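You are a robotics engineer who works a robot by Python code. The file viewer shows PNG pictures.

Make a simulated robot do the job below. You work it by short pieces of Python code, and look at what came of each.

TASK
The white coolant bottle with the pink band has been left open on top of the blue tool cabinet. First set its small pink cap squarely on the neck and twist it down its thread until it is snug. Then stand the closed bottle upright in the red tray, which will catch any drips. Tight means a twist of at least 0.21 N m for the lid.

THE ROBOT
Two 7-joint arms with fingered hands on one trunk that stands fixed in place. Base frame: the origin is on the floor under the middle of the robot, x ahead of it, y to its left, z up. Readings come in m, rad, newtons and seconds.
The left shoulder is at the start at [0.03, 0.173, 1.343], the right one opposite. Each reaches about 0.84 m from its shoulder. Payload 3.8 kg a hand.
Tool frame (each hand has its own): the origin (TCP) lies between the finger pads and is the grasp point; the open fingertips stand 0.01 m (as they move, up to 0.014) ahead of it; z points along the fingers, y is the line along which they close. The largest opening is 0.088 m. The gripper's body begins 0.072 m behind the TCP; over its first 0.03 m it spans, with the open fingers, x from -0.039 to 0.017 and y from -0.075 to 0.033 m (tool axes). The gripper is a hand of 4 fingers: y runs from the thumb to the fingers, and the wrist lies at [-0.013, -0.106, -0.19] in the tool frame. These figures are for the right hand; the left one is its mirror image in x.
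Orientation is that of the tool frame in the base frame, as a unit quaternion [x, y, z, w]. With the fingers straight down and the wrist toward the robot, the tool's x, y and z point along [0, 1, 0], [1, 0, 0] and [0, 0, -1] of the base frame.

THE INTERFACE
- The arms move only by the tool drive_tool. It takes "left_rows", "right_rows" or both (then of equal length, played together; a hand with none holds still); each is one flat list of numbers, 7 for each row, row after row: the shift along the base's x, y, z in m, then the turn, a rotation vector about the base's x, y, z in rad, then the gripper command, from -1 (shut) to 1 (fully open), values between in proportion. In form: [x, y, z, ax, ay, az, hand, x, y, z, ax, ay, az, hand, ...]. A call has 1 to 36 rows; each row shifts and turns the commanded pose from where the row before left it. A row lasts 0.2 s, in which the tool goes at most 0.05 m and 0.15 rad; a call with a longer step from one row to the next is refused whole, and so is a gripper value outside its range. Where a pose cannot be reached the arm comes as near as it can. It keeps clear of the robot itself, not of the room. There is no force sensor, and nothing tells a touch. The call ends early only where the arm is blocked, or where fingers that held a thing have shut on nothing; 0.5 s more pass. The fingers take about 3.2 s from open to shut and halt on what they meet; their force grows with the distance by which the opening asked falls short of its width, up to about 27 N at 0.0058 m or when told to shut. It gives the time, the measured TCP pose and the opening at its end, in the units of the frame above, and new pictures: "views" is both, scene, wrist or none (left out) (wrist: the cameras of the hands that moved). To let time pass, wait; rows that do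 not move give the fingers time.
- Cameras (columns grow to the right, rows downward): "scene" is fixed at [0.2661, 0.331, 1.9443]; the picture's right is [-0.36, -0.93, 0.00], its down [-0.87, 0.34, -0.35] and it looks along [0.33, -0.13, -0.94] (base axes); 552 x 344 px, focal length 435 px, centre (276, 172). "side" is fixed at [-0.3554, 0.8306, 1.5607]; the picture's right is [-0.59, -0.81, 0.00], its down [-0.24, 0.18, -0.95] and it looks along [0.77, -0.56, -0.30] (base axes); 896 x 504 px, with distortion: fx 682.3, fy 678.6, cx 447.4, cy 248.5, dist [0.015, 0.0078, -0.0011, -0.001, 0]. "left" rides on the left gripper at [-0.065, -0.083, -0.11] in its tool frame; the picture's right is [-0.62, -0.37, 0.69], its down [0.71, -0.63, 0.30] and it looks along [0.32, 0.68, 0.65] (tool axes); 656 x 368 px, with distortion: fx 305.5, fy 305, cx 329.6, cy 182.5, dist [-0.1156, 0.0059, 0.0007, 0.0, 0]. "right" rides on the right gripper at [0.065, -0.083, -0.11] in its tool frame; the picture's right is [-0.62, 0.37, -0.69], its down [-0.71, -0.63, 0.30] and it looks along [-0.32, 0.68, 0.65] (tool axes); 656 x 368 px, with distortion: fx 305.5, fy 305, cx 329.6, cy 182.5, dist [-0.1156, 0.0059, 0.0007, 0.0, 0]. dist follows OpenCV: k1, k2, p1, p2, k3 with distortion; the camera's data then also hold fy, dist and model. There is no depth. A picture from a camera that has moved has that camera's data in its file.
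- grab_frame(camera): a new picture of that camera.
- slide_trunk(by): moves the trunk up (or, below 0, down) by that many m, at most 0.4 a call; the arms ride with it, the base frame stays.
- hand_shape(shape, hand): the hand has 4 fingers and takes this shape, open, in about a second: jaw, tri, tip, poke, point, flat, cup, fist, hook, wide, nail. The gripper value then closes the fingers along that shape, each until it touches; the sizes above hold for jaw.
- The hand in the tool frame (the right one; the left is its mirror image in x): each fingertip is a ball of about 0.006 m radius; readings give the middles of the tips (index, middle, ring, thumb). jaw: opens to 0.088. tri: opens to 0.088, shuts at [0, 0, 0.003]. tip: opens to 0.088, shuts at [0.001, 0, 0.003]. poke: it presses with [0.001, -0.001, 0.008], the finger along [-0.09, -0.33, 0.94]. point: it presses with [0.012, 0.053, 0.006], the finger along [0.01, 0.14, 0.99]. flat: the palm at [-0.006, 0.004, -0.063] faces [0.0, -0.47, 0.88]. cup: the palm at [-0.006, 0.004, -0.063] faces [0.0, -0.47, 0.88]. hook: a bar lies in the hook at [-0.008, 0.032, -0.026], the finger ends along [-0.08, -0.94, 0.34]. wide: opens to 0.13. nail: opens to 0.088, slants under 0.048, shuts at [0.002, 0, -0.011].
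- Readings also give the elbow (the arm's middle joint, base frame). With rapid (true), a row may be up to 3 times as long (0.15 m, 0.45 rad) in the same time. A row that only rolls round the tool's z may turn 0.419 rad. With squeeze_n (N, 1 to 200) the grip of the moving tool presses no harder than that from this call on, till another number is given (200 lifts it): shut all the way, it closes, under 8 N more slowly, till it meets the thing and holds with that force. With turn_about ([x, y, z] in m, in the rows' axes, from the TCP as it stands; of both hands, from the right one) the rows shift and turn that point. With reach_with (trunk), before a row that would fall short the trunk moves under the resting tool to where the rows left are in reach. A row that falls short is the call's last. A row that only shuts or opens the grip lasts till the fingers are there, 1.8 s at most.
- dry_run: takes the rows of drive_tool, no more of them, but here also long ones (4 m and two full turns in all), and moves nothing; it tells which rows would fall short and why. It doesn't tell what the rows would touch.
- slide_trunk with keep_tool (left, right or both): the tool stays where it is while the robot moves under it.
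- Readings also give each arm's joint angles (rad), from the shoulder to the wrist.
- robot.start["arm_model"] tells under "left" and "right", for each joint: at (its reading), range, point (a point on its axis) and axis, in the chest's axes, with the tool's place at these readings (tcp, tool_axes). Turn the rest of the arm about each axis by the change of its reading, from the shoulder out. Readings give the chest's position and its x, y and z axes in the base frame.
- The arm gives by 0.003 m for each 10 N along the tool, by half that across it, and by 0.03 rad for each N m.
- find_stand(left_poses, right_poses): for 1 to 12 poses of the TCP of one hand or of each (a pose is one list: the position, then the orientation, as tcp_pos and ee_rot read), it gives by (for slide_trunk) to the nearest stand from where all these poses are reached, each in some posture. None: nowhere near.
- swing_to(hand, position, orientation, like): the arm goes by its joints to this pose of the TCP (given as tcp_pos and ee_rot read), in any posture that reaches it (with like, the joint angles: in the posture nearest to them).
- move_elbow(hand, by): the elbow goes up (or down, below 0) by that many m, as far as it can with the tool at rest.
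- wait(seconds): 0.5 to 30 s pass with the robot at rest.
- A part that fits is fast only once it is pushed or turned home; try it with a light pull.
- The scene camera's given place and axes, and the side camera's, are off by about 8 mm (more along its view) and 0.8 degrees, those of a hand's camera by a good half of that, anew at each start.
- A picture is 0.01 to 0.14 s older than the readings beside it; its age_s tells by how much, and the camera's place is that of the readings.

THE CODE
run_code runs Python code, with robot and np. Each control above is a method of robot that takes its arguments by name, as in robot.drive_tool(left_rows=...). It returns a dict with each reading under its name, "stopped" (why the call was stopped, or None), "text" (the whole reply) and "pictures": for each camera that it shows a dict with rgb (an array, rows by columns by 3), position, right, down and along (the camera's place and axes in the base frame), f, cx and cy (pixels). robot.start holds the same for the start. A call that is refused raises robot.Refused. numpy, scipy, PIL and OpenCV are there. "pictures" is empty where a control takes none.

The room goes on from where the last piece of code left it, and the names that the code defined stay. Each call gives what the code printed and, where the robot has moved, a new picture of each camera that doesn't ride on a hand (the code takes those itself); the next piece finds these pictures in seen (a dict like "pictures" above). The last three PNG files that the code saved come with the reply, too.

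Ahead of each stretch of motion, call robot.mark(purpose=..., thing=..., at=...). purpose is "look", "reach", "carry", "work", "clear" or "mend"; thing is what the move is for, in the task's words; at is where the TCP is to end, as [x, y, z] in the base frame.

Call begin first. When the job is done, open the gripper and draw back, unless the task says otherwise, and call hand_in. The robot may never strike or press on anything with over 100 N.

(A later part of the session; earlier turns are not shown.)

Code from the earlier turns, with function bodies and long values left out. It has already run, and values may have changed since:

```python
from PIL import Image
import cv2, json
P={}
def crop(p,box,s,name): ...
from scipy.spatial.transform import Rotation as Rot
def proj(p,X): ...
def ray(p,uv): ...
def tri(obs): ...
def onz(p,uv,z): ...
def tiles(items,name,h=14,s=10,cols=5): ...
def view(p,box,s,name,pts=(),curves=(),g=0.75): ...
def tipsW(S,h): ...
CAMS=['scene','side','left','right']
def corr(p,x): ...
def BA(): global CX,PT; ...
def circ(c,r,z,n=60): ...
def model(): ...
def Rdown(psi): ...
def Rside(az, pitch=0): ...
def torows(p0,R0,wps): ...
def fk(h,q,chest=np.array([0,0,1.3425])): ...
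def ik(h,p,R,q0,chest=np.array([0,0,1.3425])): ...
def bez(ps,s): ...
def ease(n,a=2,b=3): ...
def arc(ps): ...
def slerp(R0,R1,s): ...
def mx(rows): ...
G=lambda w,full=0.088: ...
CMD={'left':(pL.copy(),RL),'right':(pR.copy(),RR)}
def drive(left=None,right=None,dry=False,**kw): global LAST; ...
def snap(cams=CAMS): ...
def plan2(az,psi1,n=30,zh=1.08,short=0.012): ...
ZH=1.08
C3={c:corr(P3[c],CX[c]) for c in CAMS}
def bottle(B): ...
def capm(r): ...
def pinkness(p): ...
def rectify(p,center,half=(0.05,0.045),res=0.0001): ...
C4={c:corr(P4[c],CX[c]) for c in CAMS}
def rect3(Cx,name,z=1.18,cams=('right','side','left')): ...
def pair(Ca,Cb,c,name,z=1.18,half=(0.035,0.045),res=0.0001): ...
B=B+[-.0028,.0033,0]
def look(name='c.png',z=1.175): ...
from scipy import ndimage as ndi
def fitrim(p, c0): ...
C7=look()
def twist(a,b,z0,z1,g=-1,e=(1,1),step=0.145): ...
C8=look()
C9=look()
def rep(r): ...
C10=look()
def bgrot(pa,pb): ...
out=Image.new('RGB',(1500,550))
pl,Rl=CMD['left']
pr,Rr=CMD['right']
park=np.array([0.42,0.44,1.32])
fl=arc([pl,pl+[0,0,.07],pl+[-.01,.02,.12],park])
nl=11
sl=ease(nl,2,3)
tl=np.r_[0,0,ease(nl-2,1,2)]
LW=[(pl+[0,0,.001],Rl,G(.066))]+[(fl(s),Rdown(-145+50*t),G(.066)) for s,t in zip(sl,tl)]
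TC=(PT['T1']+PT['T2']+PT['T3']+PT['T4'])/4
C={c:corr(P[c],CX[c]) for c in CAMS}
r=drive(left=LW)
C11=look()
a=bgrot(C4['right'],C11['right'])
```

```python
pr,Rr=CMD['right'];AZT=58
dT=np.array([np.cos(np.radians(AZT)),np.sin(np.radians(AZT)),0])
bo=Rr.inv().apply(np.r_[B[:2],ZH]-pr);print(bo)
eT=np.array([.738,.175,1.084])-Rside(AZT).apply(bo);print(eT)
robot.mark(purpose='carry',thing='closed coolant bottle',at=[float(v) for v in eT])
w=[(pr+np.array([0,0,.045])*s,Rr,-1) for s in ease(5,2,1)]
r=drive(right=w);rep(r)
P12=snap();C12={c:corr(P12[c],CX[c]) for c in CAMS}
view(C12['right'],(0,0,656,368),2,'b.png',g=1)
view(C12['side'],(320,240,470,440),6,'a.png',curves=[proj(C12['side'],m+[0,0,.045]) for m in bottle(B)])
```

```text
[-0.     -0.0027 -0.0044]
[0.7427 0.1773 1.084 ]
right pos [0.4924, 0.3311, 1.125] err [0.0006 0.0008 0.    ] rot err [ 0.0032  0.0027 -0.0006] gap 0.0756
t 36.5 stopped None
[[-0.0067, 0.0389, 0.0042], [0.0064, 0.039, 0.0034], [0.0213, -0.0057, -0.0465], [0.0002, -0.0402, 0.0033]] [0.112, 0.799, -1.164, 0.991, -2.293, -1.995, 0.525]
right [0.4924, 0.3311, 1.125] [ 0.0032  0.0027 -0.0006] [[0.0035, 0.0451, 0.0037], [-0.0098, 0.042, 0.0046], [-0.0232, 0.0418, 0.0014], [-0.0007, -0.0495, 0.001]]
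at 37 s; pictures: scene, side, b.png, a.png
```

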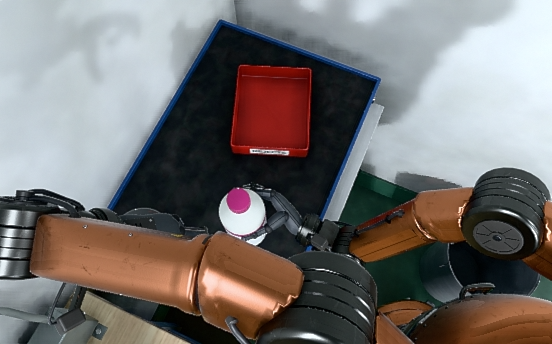

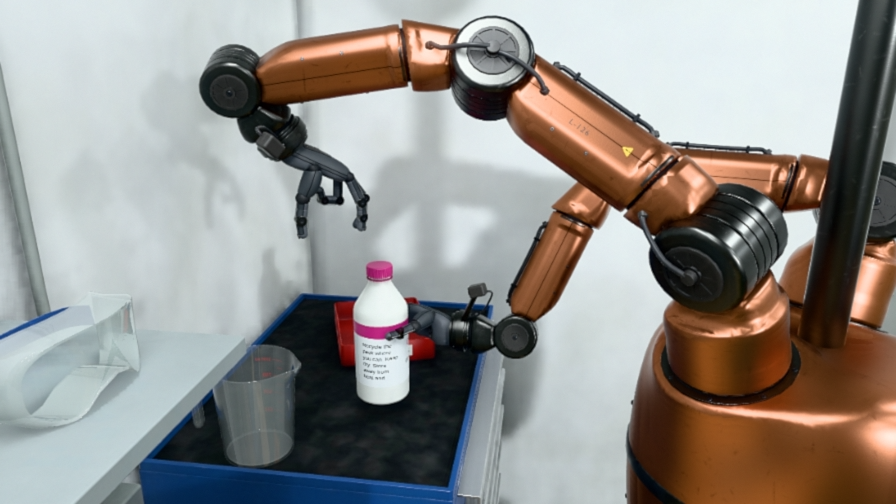

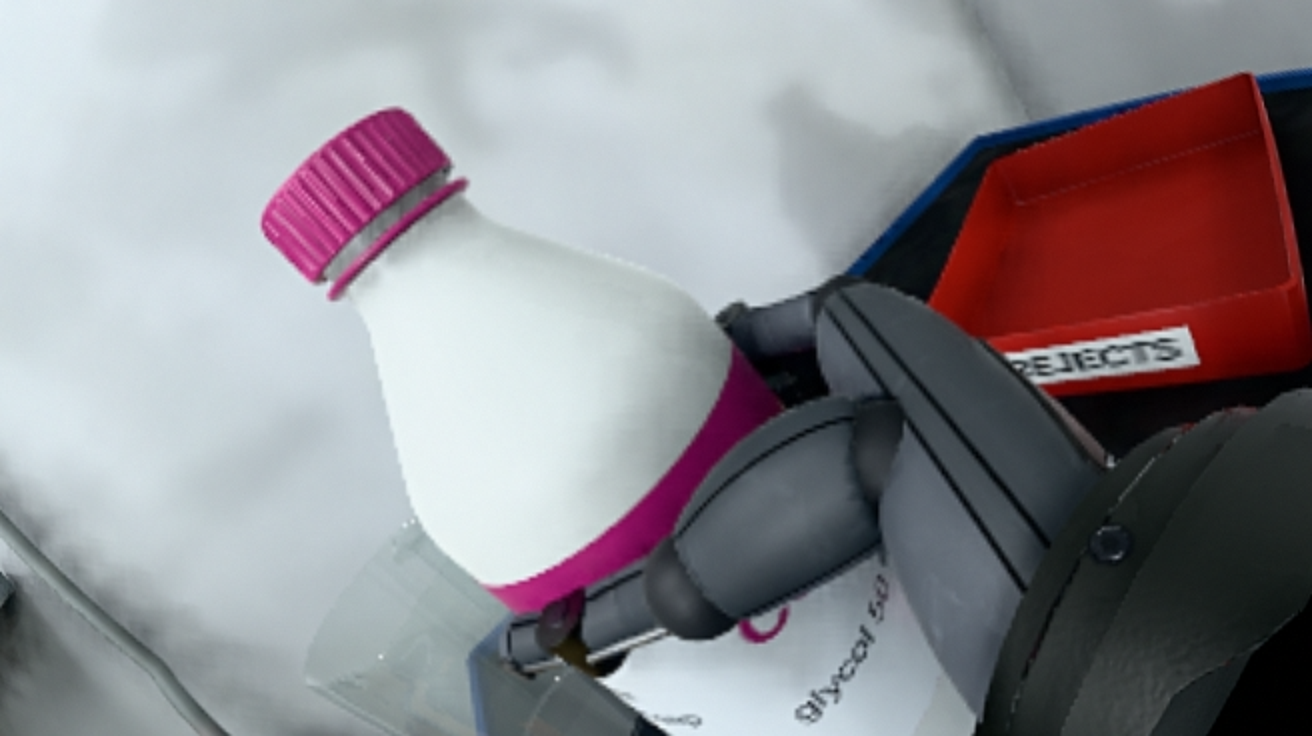

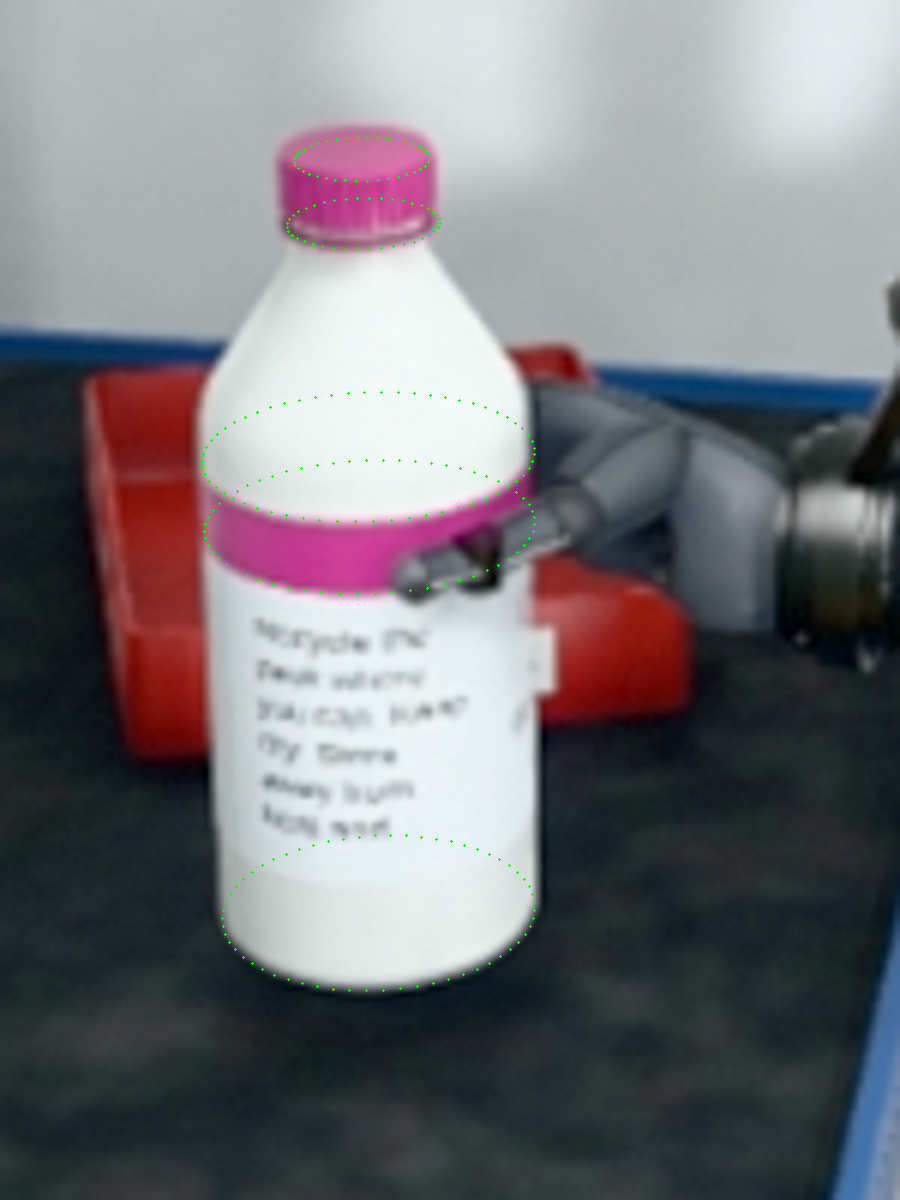

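```python
pr,Rr=CMD['right'];e=np.r_[eT[:2],1.16]
fr=arc([pr,pr+[.01,-.007,.045],(pr+e)/2+[0,0,.025],e])
w=[(fr(s),slerp(Rr,Rside(AZT),s),-1) for s in ease(15,3,4)]
for x in w:print(x[0].round(3))
d=robot.dry_run(right_rows=torows(pr,Rr,w));print(d['text'])
if d['text'].startswith('every row'):
    r=drive(right=w);print(r['text'])
    P13=snap();C13={c:corr(P13[c],CX[c]) for c in CAMS}
    view(C13['right'],(0,0,656,368),2,'b.png',g=1)
    BT=np.array([.738,.175,B[2]])
    view(C13['side'],(320,200,470,400),6,'a.png',curves=[proj(C13['side'],m+[0,0,.08]) for m in bottle(BT)])
```

```text
[0.494 0.329 1.131]
[0.502 0.324 1.141]
[0.517 0.315 1.15 ]
[0.538 0.301 1.157]
[0.561 0.288 1.161]
[0.584 0.274 1.163]
[0.606 0.26  1.164]
[0.629 0.246 1.164]
[0.652 0.233 1.164]
[0.675 0.219 1.163]
[0.697 0.205 1.162]
[0.715 0.194 1.162]
[0.729 0.186 1.161]
[0.738 0.18  1.16 ]
[0.743 0.177 1.16 ]
every row is in reach
right fingertips at the last pose, as now bent (base frame): [[0.783, 0.157, 1.165], [0.781, 0.158, 1.152], [0.779, 0.156, 1.138], [0.702, 0.204, 1.161]]
right pos [0.7437, 0.1774, 1.1615] err [0.001  0.0001 0.0015] rot err [0.003  0.0033 0.0055] gap 0.0767
t 40.6 stopped None
time: 40.6
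left_tcp_pos: [0.4217, 0.4402, 1.3207]
left_ee_rot: [0.999, -0.045, -0.002, 0.001]
left_finger_gap: 0.0667
left_shape: tri
left_fingertips: [[-0.0067, 0.0389, 0.0042], [0.0064, 0.039, 0.0034], [0.0213, -0.0057, -0.0465], [0.0002, -0.0402, 0.0033]]
left_joint angles: [0.113, 0.799, -1.164, 0.99, -2.293, -1.995, 0.527]
left_elbow: [0.2669, 0.3048, 1.5274]
right_tcp_pos: [0.7437, 0.1774, 1.1615]
right_ee_rot: [0.618, 0.343, 0.617, -0.346]
right_finger_gap: 0.0767
right_shape: wide
right_fingertips: [[0.0045, 0.0471, 0.0031], [-0.0095, 0.0407, 0.0044], [-0.0232, 0.0418, 0.0014], [-0.0007, -0.0495, 0.001]]
right_joint angles: [-0.304, 1.696, 0.003, 0.679, -0.072, -0.679, 1.295]
right_elbow: [0.3313, -0.057, 1.3035]
right joints allow a turn about the tool's z of: [1.222, -0.175]
trunk travel left (down, up): [-0.35, 0.24]
chest position: [0.0009, 0.0006, 1.3428]
chest axes: [[1.0, 0.0, -0.0009], [0.0, 1.0, -0.0003], [0.0009, 0.0003, 1.0]]
at 41 s; pictures: scene, side, b.png, a.png
```

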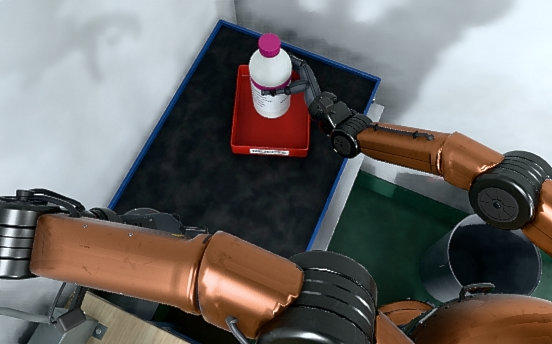

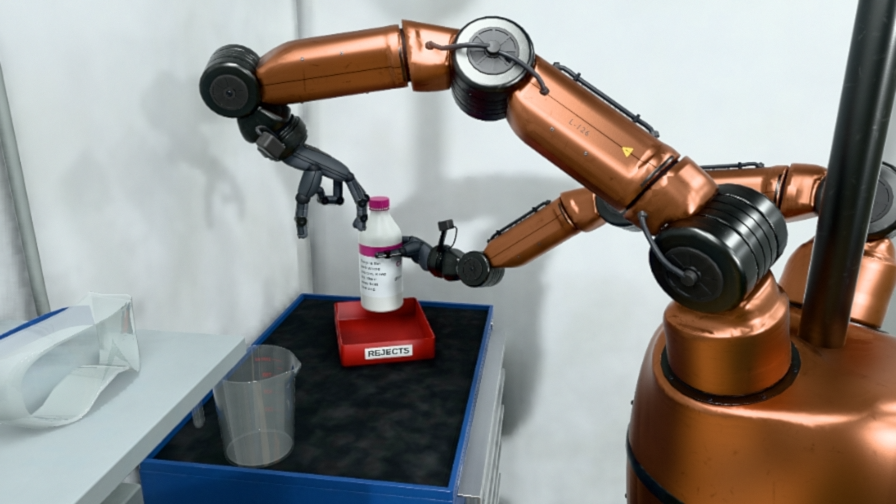

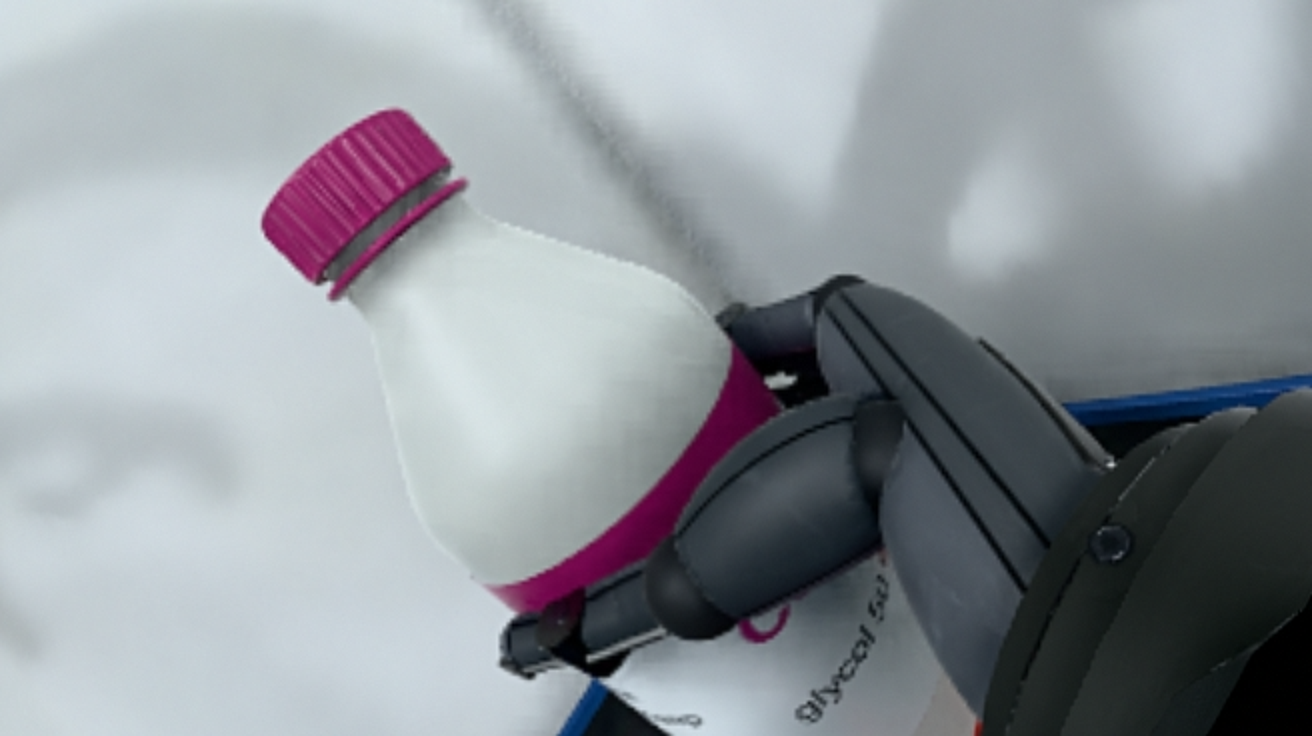

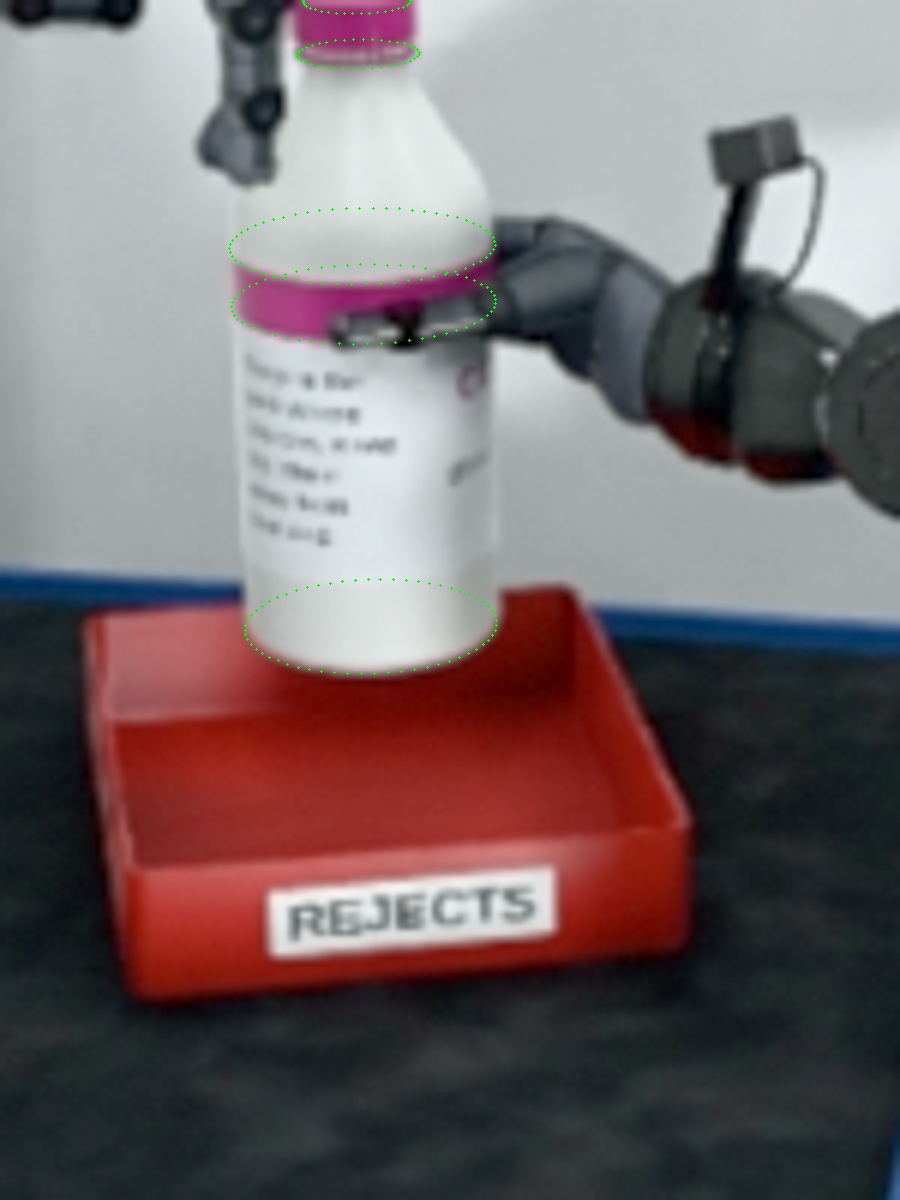

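```python
r=robot.slide_trunk(by=-0.065);print(r['right_tcp_pos'],r['left_tcp_pos'],r['chest position'],r['stopped'])
for h in CMD:CMD[h]=(CMD[h][0]+[0,0,-.065],CMD[h][1])
pr,Rr=CMD['right'];print(pr)
if abs(r['right_tcp_pos'][2]-pr[2]-.001)<.003:
    w=[(pr+np.array([0,0,1.083-pr[2]])*s,Rr,-1) for s in (.35,.65,.87,1)]
    r=drive(right=w);rep(r)
P14=snap();C14={c:corr(P14[c],CX[c]) for c in CAMS}
def capc(p):
    m=pinkness(p)[30:160,110:250];m=np.clip((m-15)/20,0,1);return np.array(ndi.center_of_mass(m))[::-1]+[110,30]
for Cx in (C11,C12,C13,C14):print(capc(Cx['right']))
view(C14['side'],(320,220,470,400),6,'a.png',curves=[proj(C14['side'],m+[0,0,.003]) for m in bottle(BT)])
```

```text
[0.7426, 0.1763, 1.099] [0.421, 0.4395, 1.2562] [0.0012, 0.0001, 1.2795] None
[0.7427 0.1773 1.095 ]
[175.1667  93.5258]
[176.0575  96.3424]
[176.4608  96.3763]
[176.5215  96.7673]
at 42 s; pictures: scene, side, a.png
```

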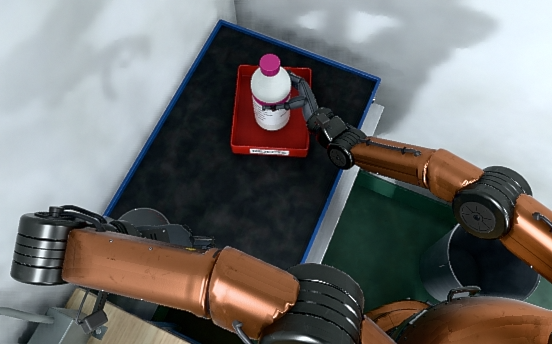

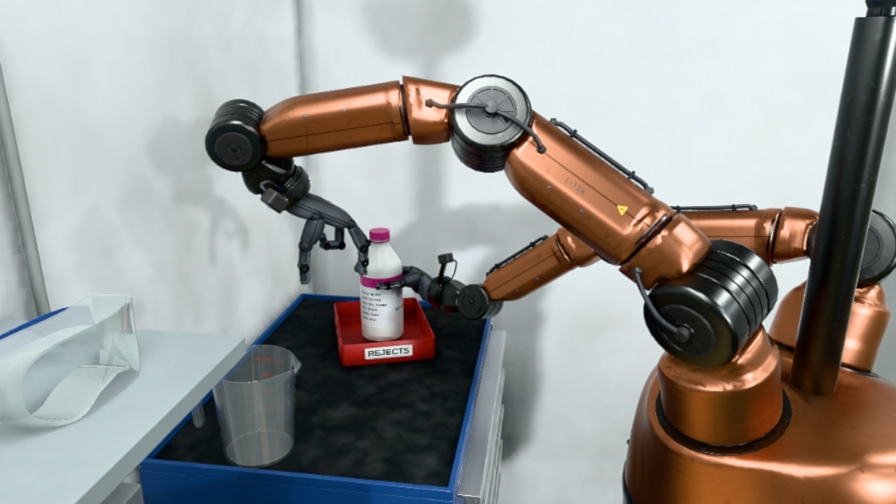

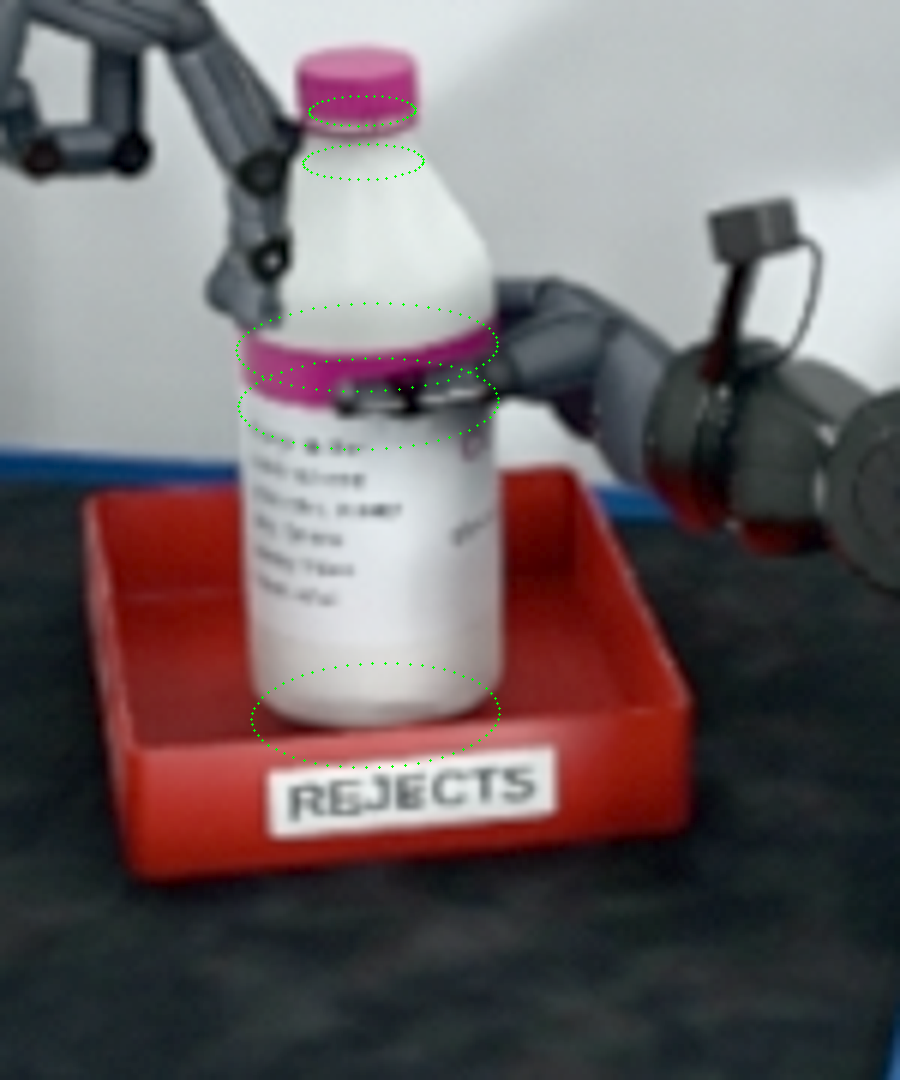

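```python
CMD['right']=(CMD['right'][0]+[0,0,.0018],CMD['right'][1]);pr,Rr=CMD['right']
w=[(pr+np.array([0,0,-.014])*s,Rr,-1) for s in (.35,.65,.87,1)]
r=drive(right=w);rep(r)
P15=snap();C15={c:corr(P15[c],CX[c]) for c in CAMS};print(capc(C15['right']))
view(C15['side'],(320,220,470,400),6,'a.png',curves=[proj(C15['side'],m+[0,0,.003]) for m in bottle(BT)])
```

```text
right pos [0.743, 0.1769, 1.0849] err [ 0.0003 -0.0004  0.0021] rot err [ 0.0038 -0.0011  0.0036] gap 0.0773
t 43.1 stopped None
[[-0.0067, 0.0389, 0.0042], [0.0064, 0.039, 0.0034], [0.0213, -0.0057, -0.0465], [0.0002, -0.0402, 0.0033]] [0.119, 0.791, -1.14, 0.988, -2.309, -1.988, 0.536]
right [0.743, 0.1769, 1.0849] [ 0.0038 -0.0011  0.0036] [[0.0038, 0.0457, 0.0029], [-0.0087, 0.0412, 0.0039], [-0.0231, 0.0416, 0.0019], [-0.0007, -0.0495, 0.001]]
[176.6579  95.4475]
at 43 s; pictures: scene, side, a.png
```

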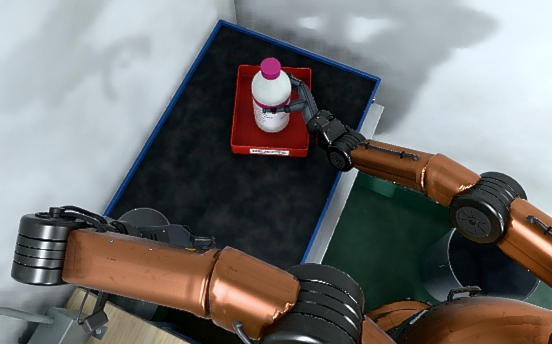

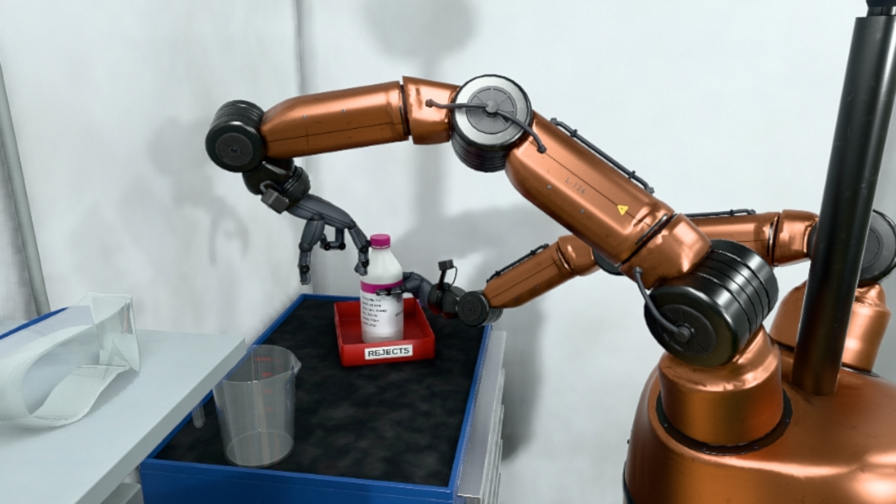

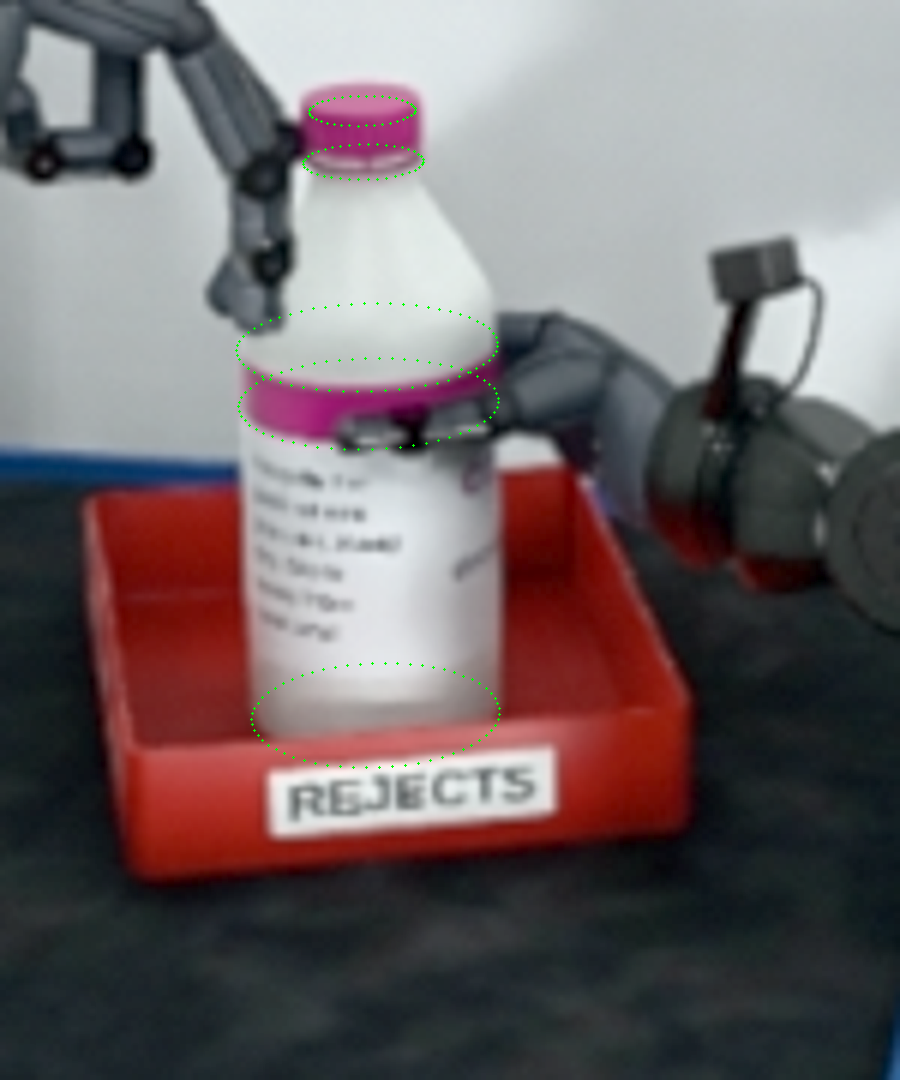

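```python
pr,Rr=CMD['right'];e=pr-.17*dT+[-.03,0,.07]
fr=arc([pr,pr-.08*dT+[0,0,.003],pr-.14*dT+[0,0,.02],e])
w=[(pr,Rr,.9)]+[(fr(s),Rr,1) for s in ease(10,3,3)]
d=robot.dry_run(right_rows=torows(pr,Rr,w));print(d['text'])
if d['text'].startswith('every row'):
    robot.mark(purpose='clear',thing='closed coolant bottle',at=[float(v) for v in e])
    r=drive(right=w)
P16=snap();C16={c:corr(P16[c],CX[c]) for c in CAMS}
view(C16['right'],(0,0,656,368),2,'b.png',g=1,curves=[proj(C16['right'],m+[0,0,.003]) for m in bottle(BT)])
view(C16['side'],(180,200,500,480),3,'a.png',curves=[proj(C16['side'],m+[0,0,.003]) for m in bottle(BT)])
rectify(C16['right'],np.array([BT[0],BT[1],1.17]),half=(0.045,0.035))[0].save('c.png')
```

```text
every row is in reach
right fingertips at the last pose, as now bent (base frame): [[0.663, 0.011, 1.156], [0.66, 0.014, 1.143], [0.659, 0.012, 1.129], [0.582, 0.06, 1.152]]
right pos [0.6225, 0.0346, 1.1534] err [-0.0001  0.0014  0.0006] rot err [ 0.0014 -0.0025  0.0011] gap 0.1302
t 46.6 stopped None
at 47 s; pictures: scene, side, b.png, a.png, c.png
```

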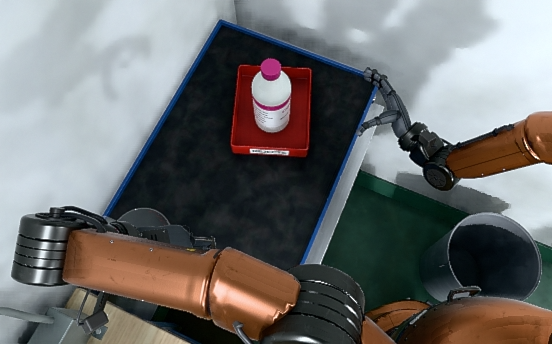

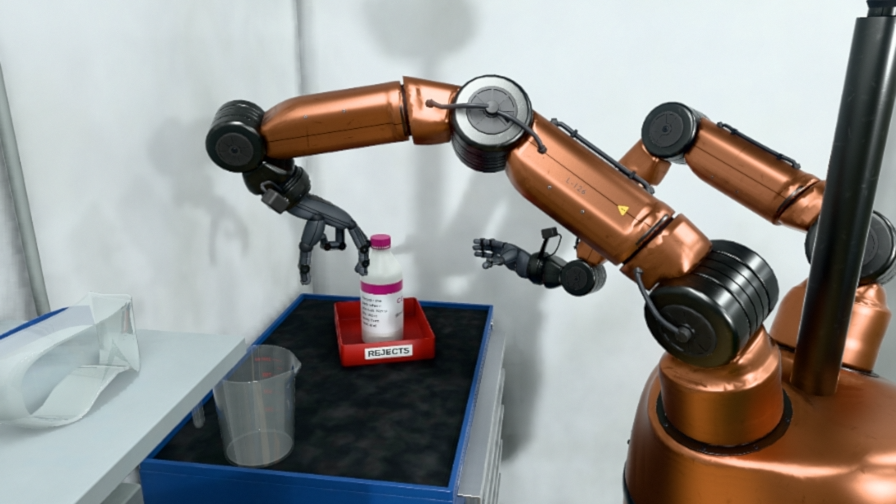

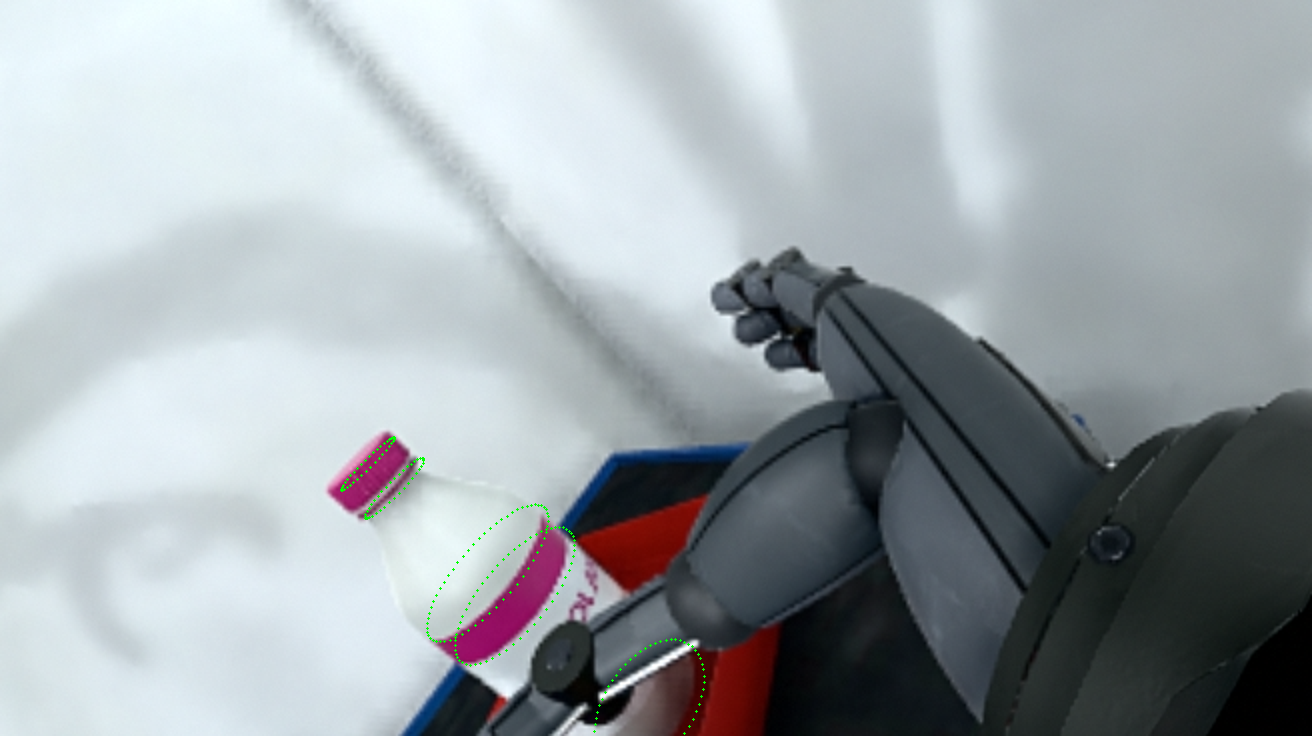

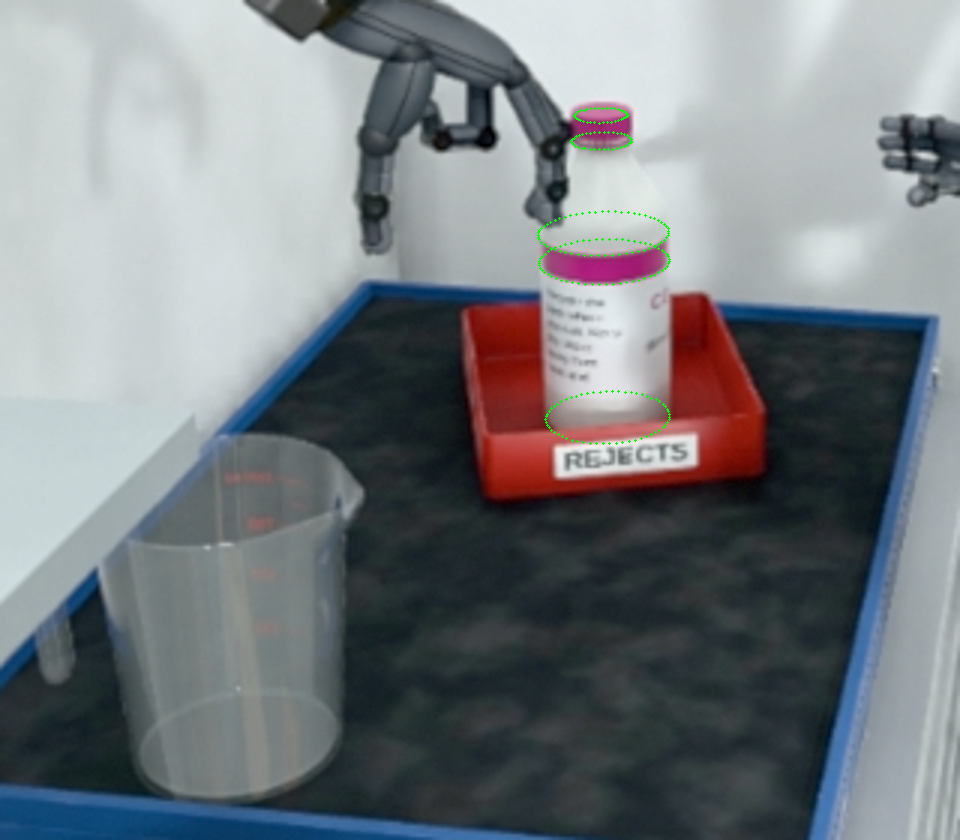

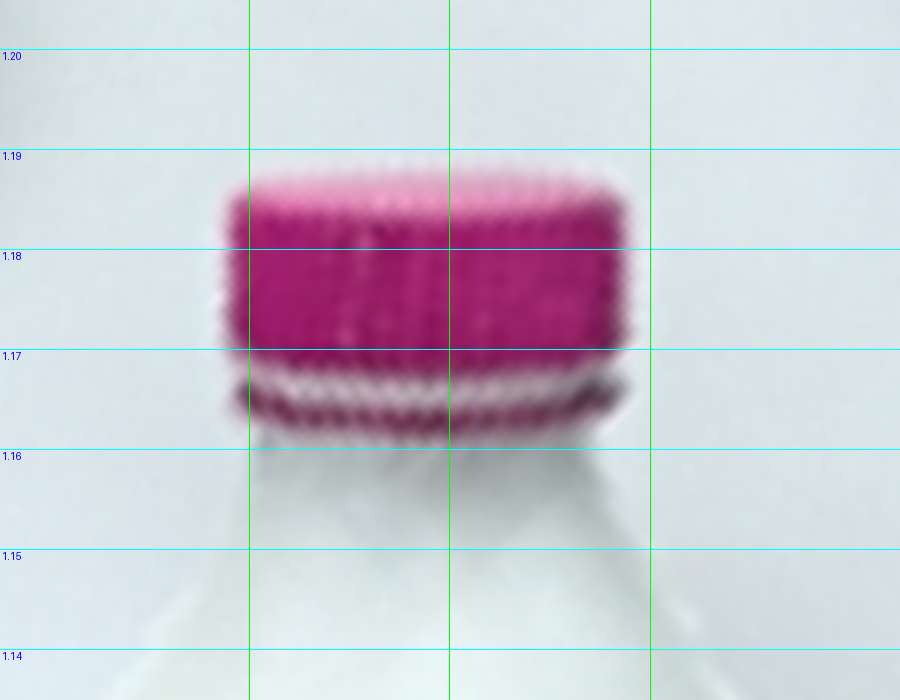

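Request:
hand_in()

```text
Handed in.
```

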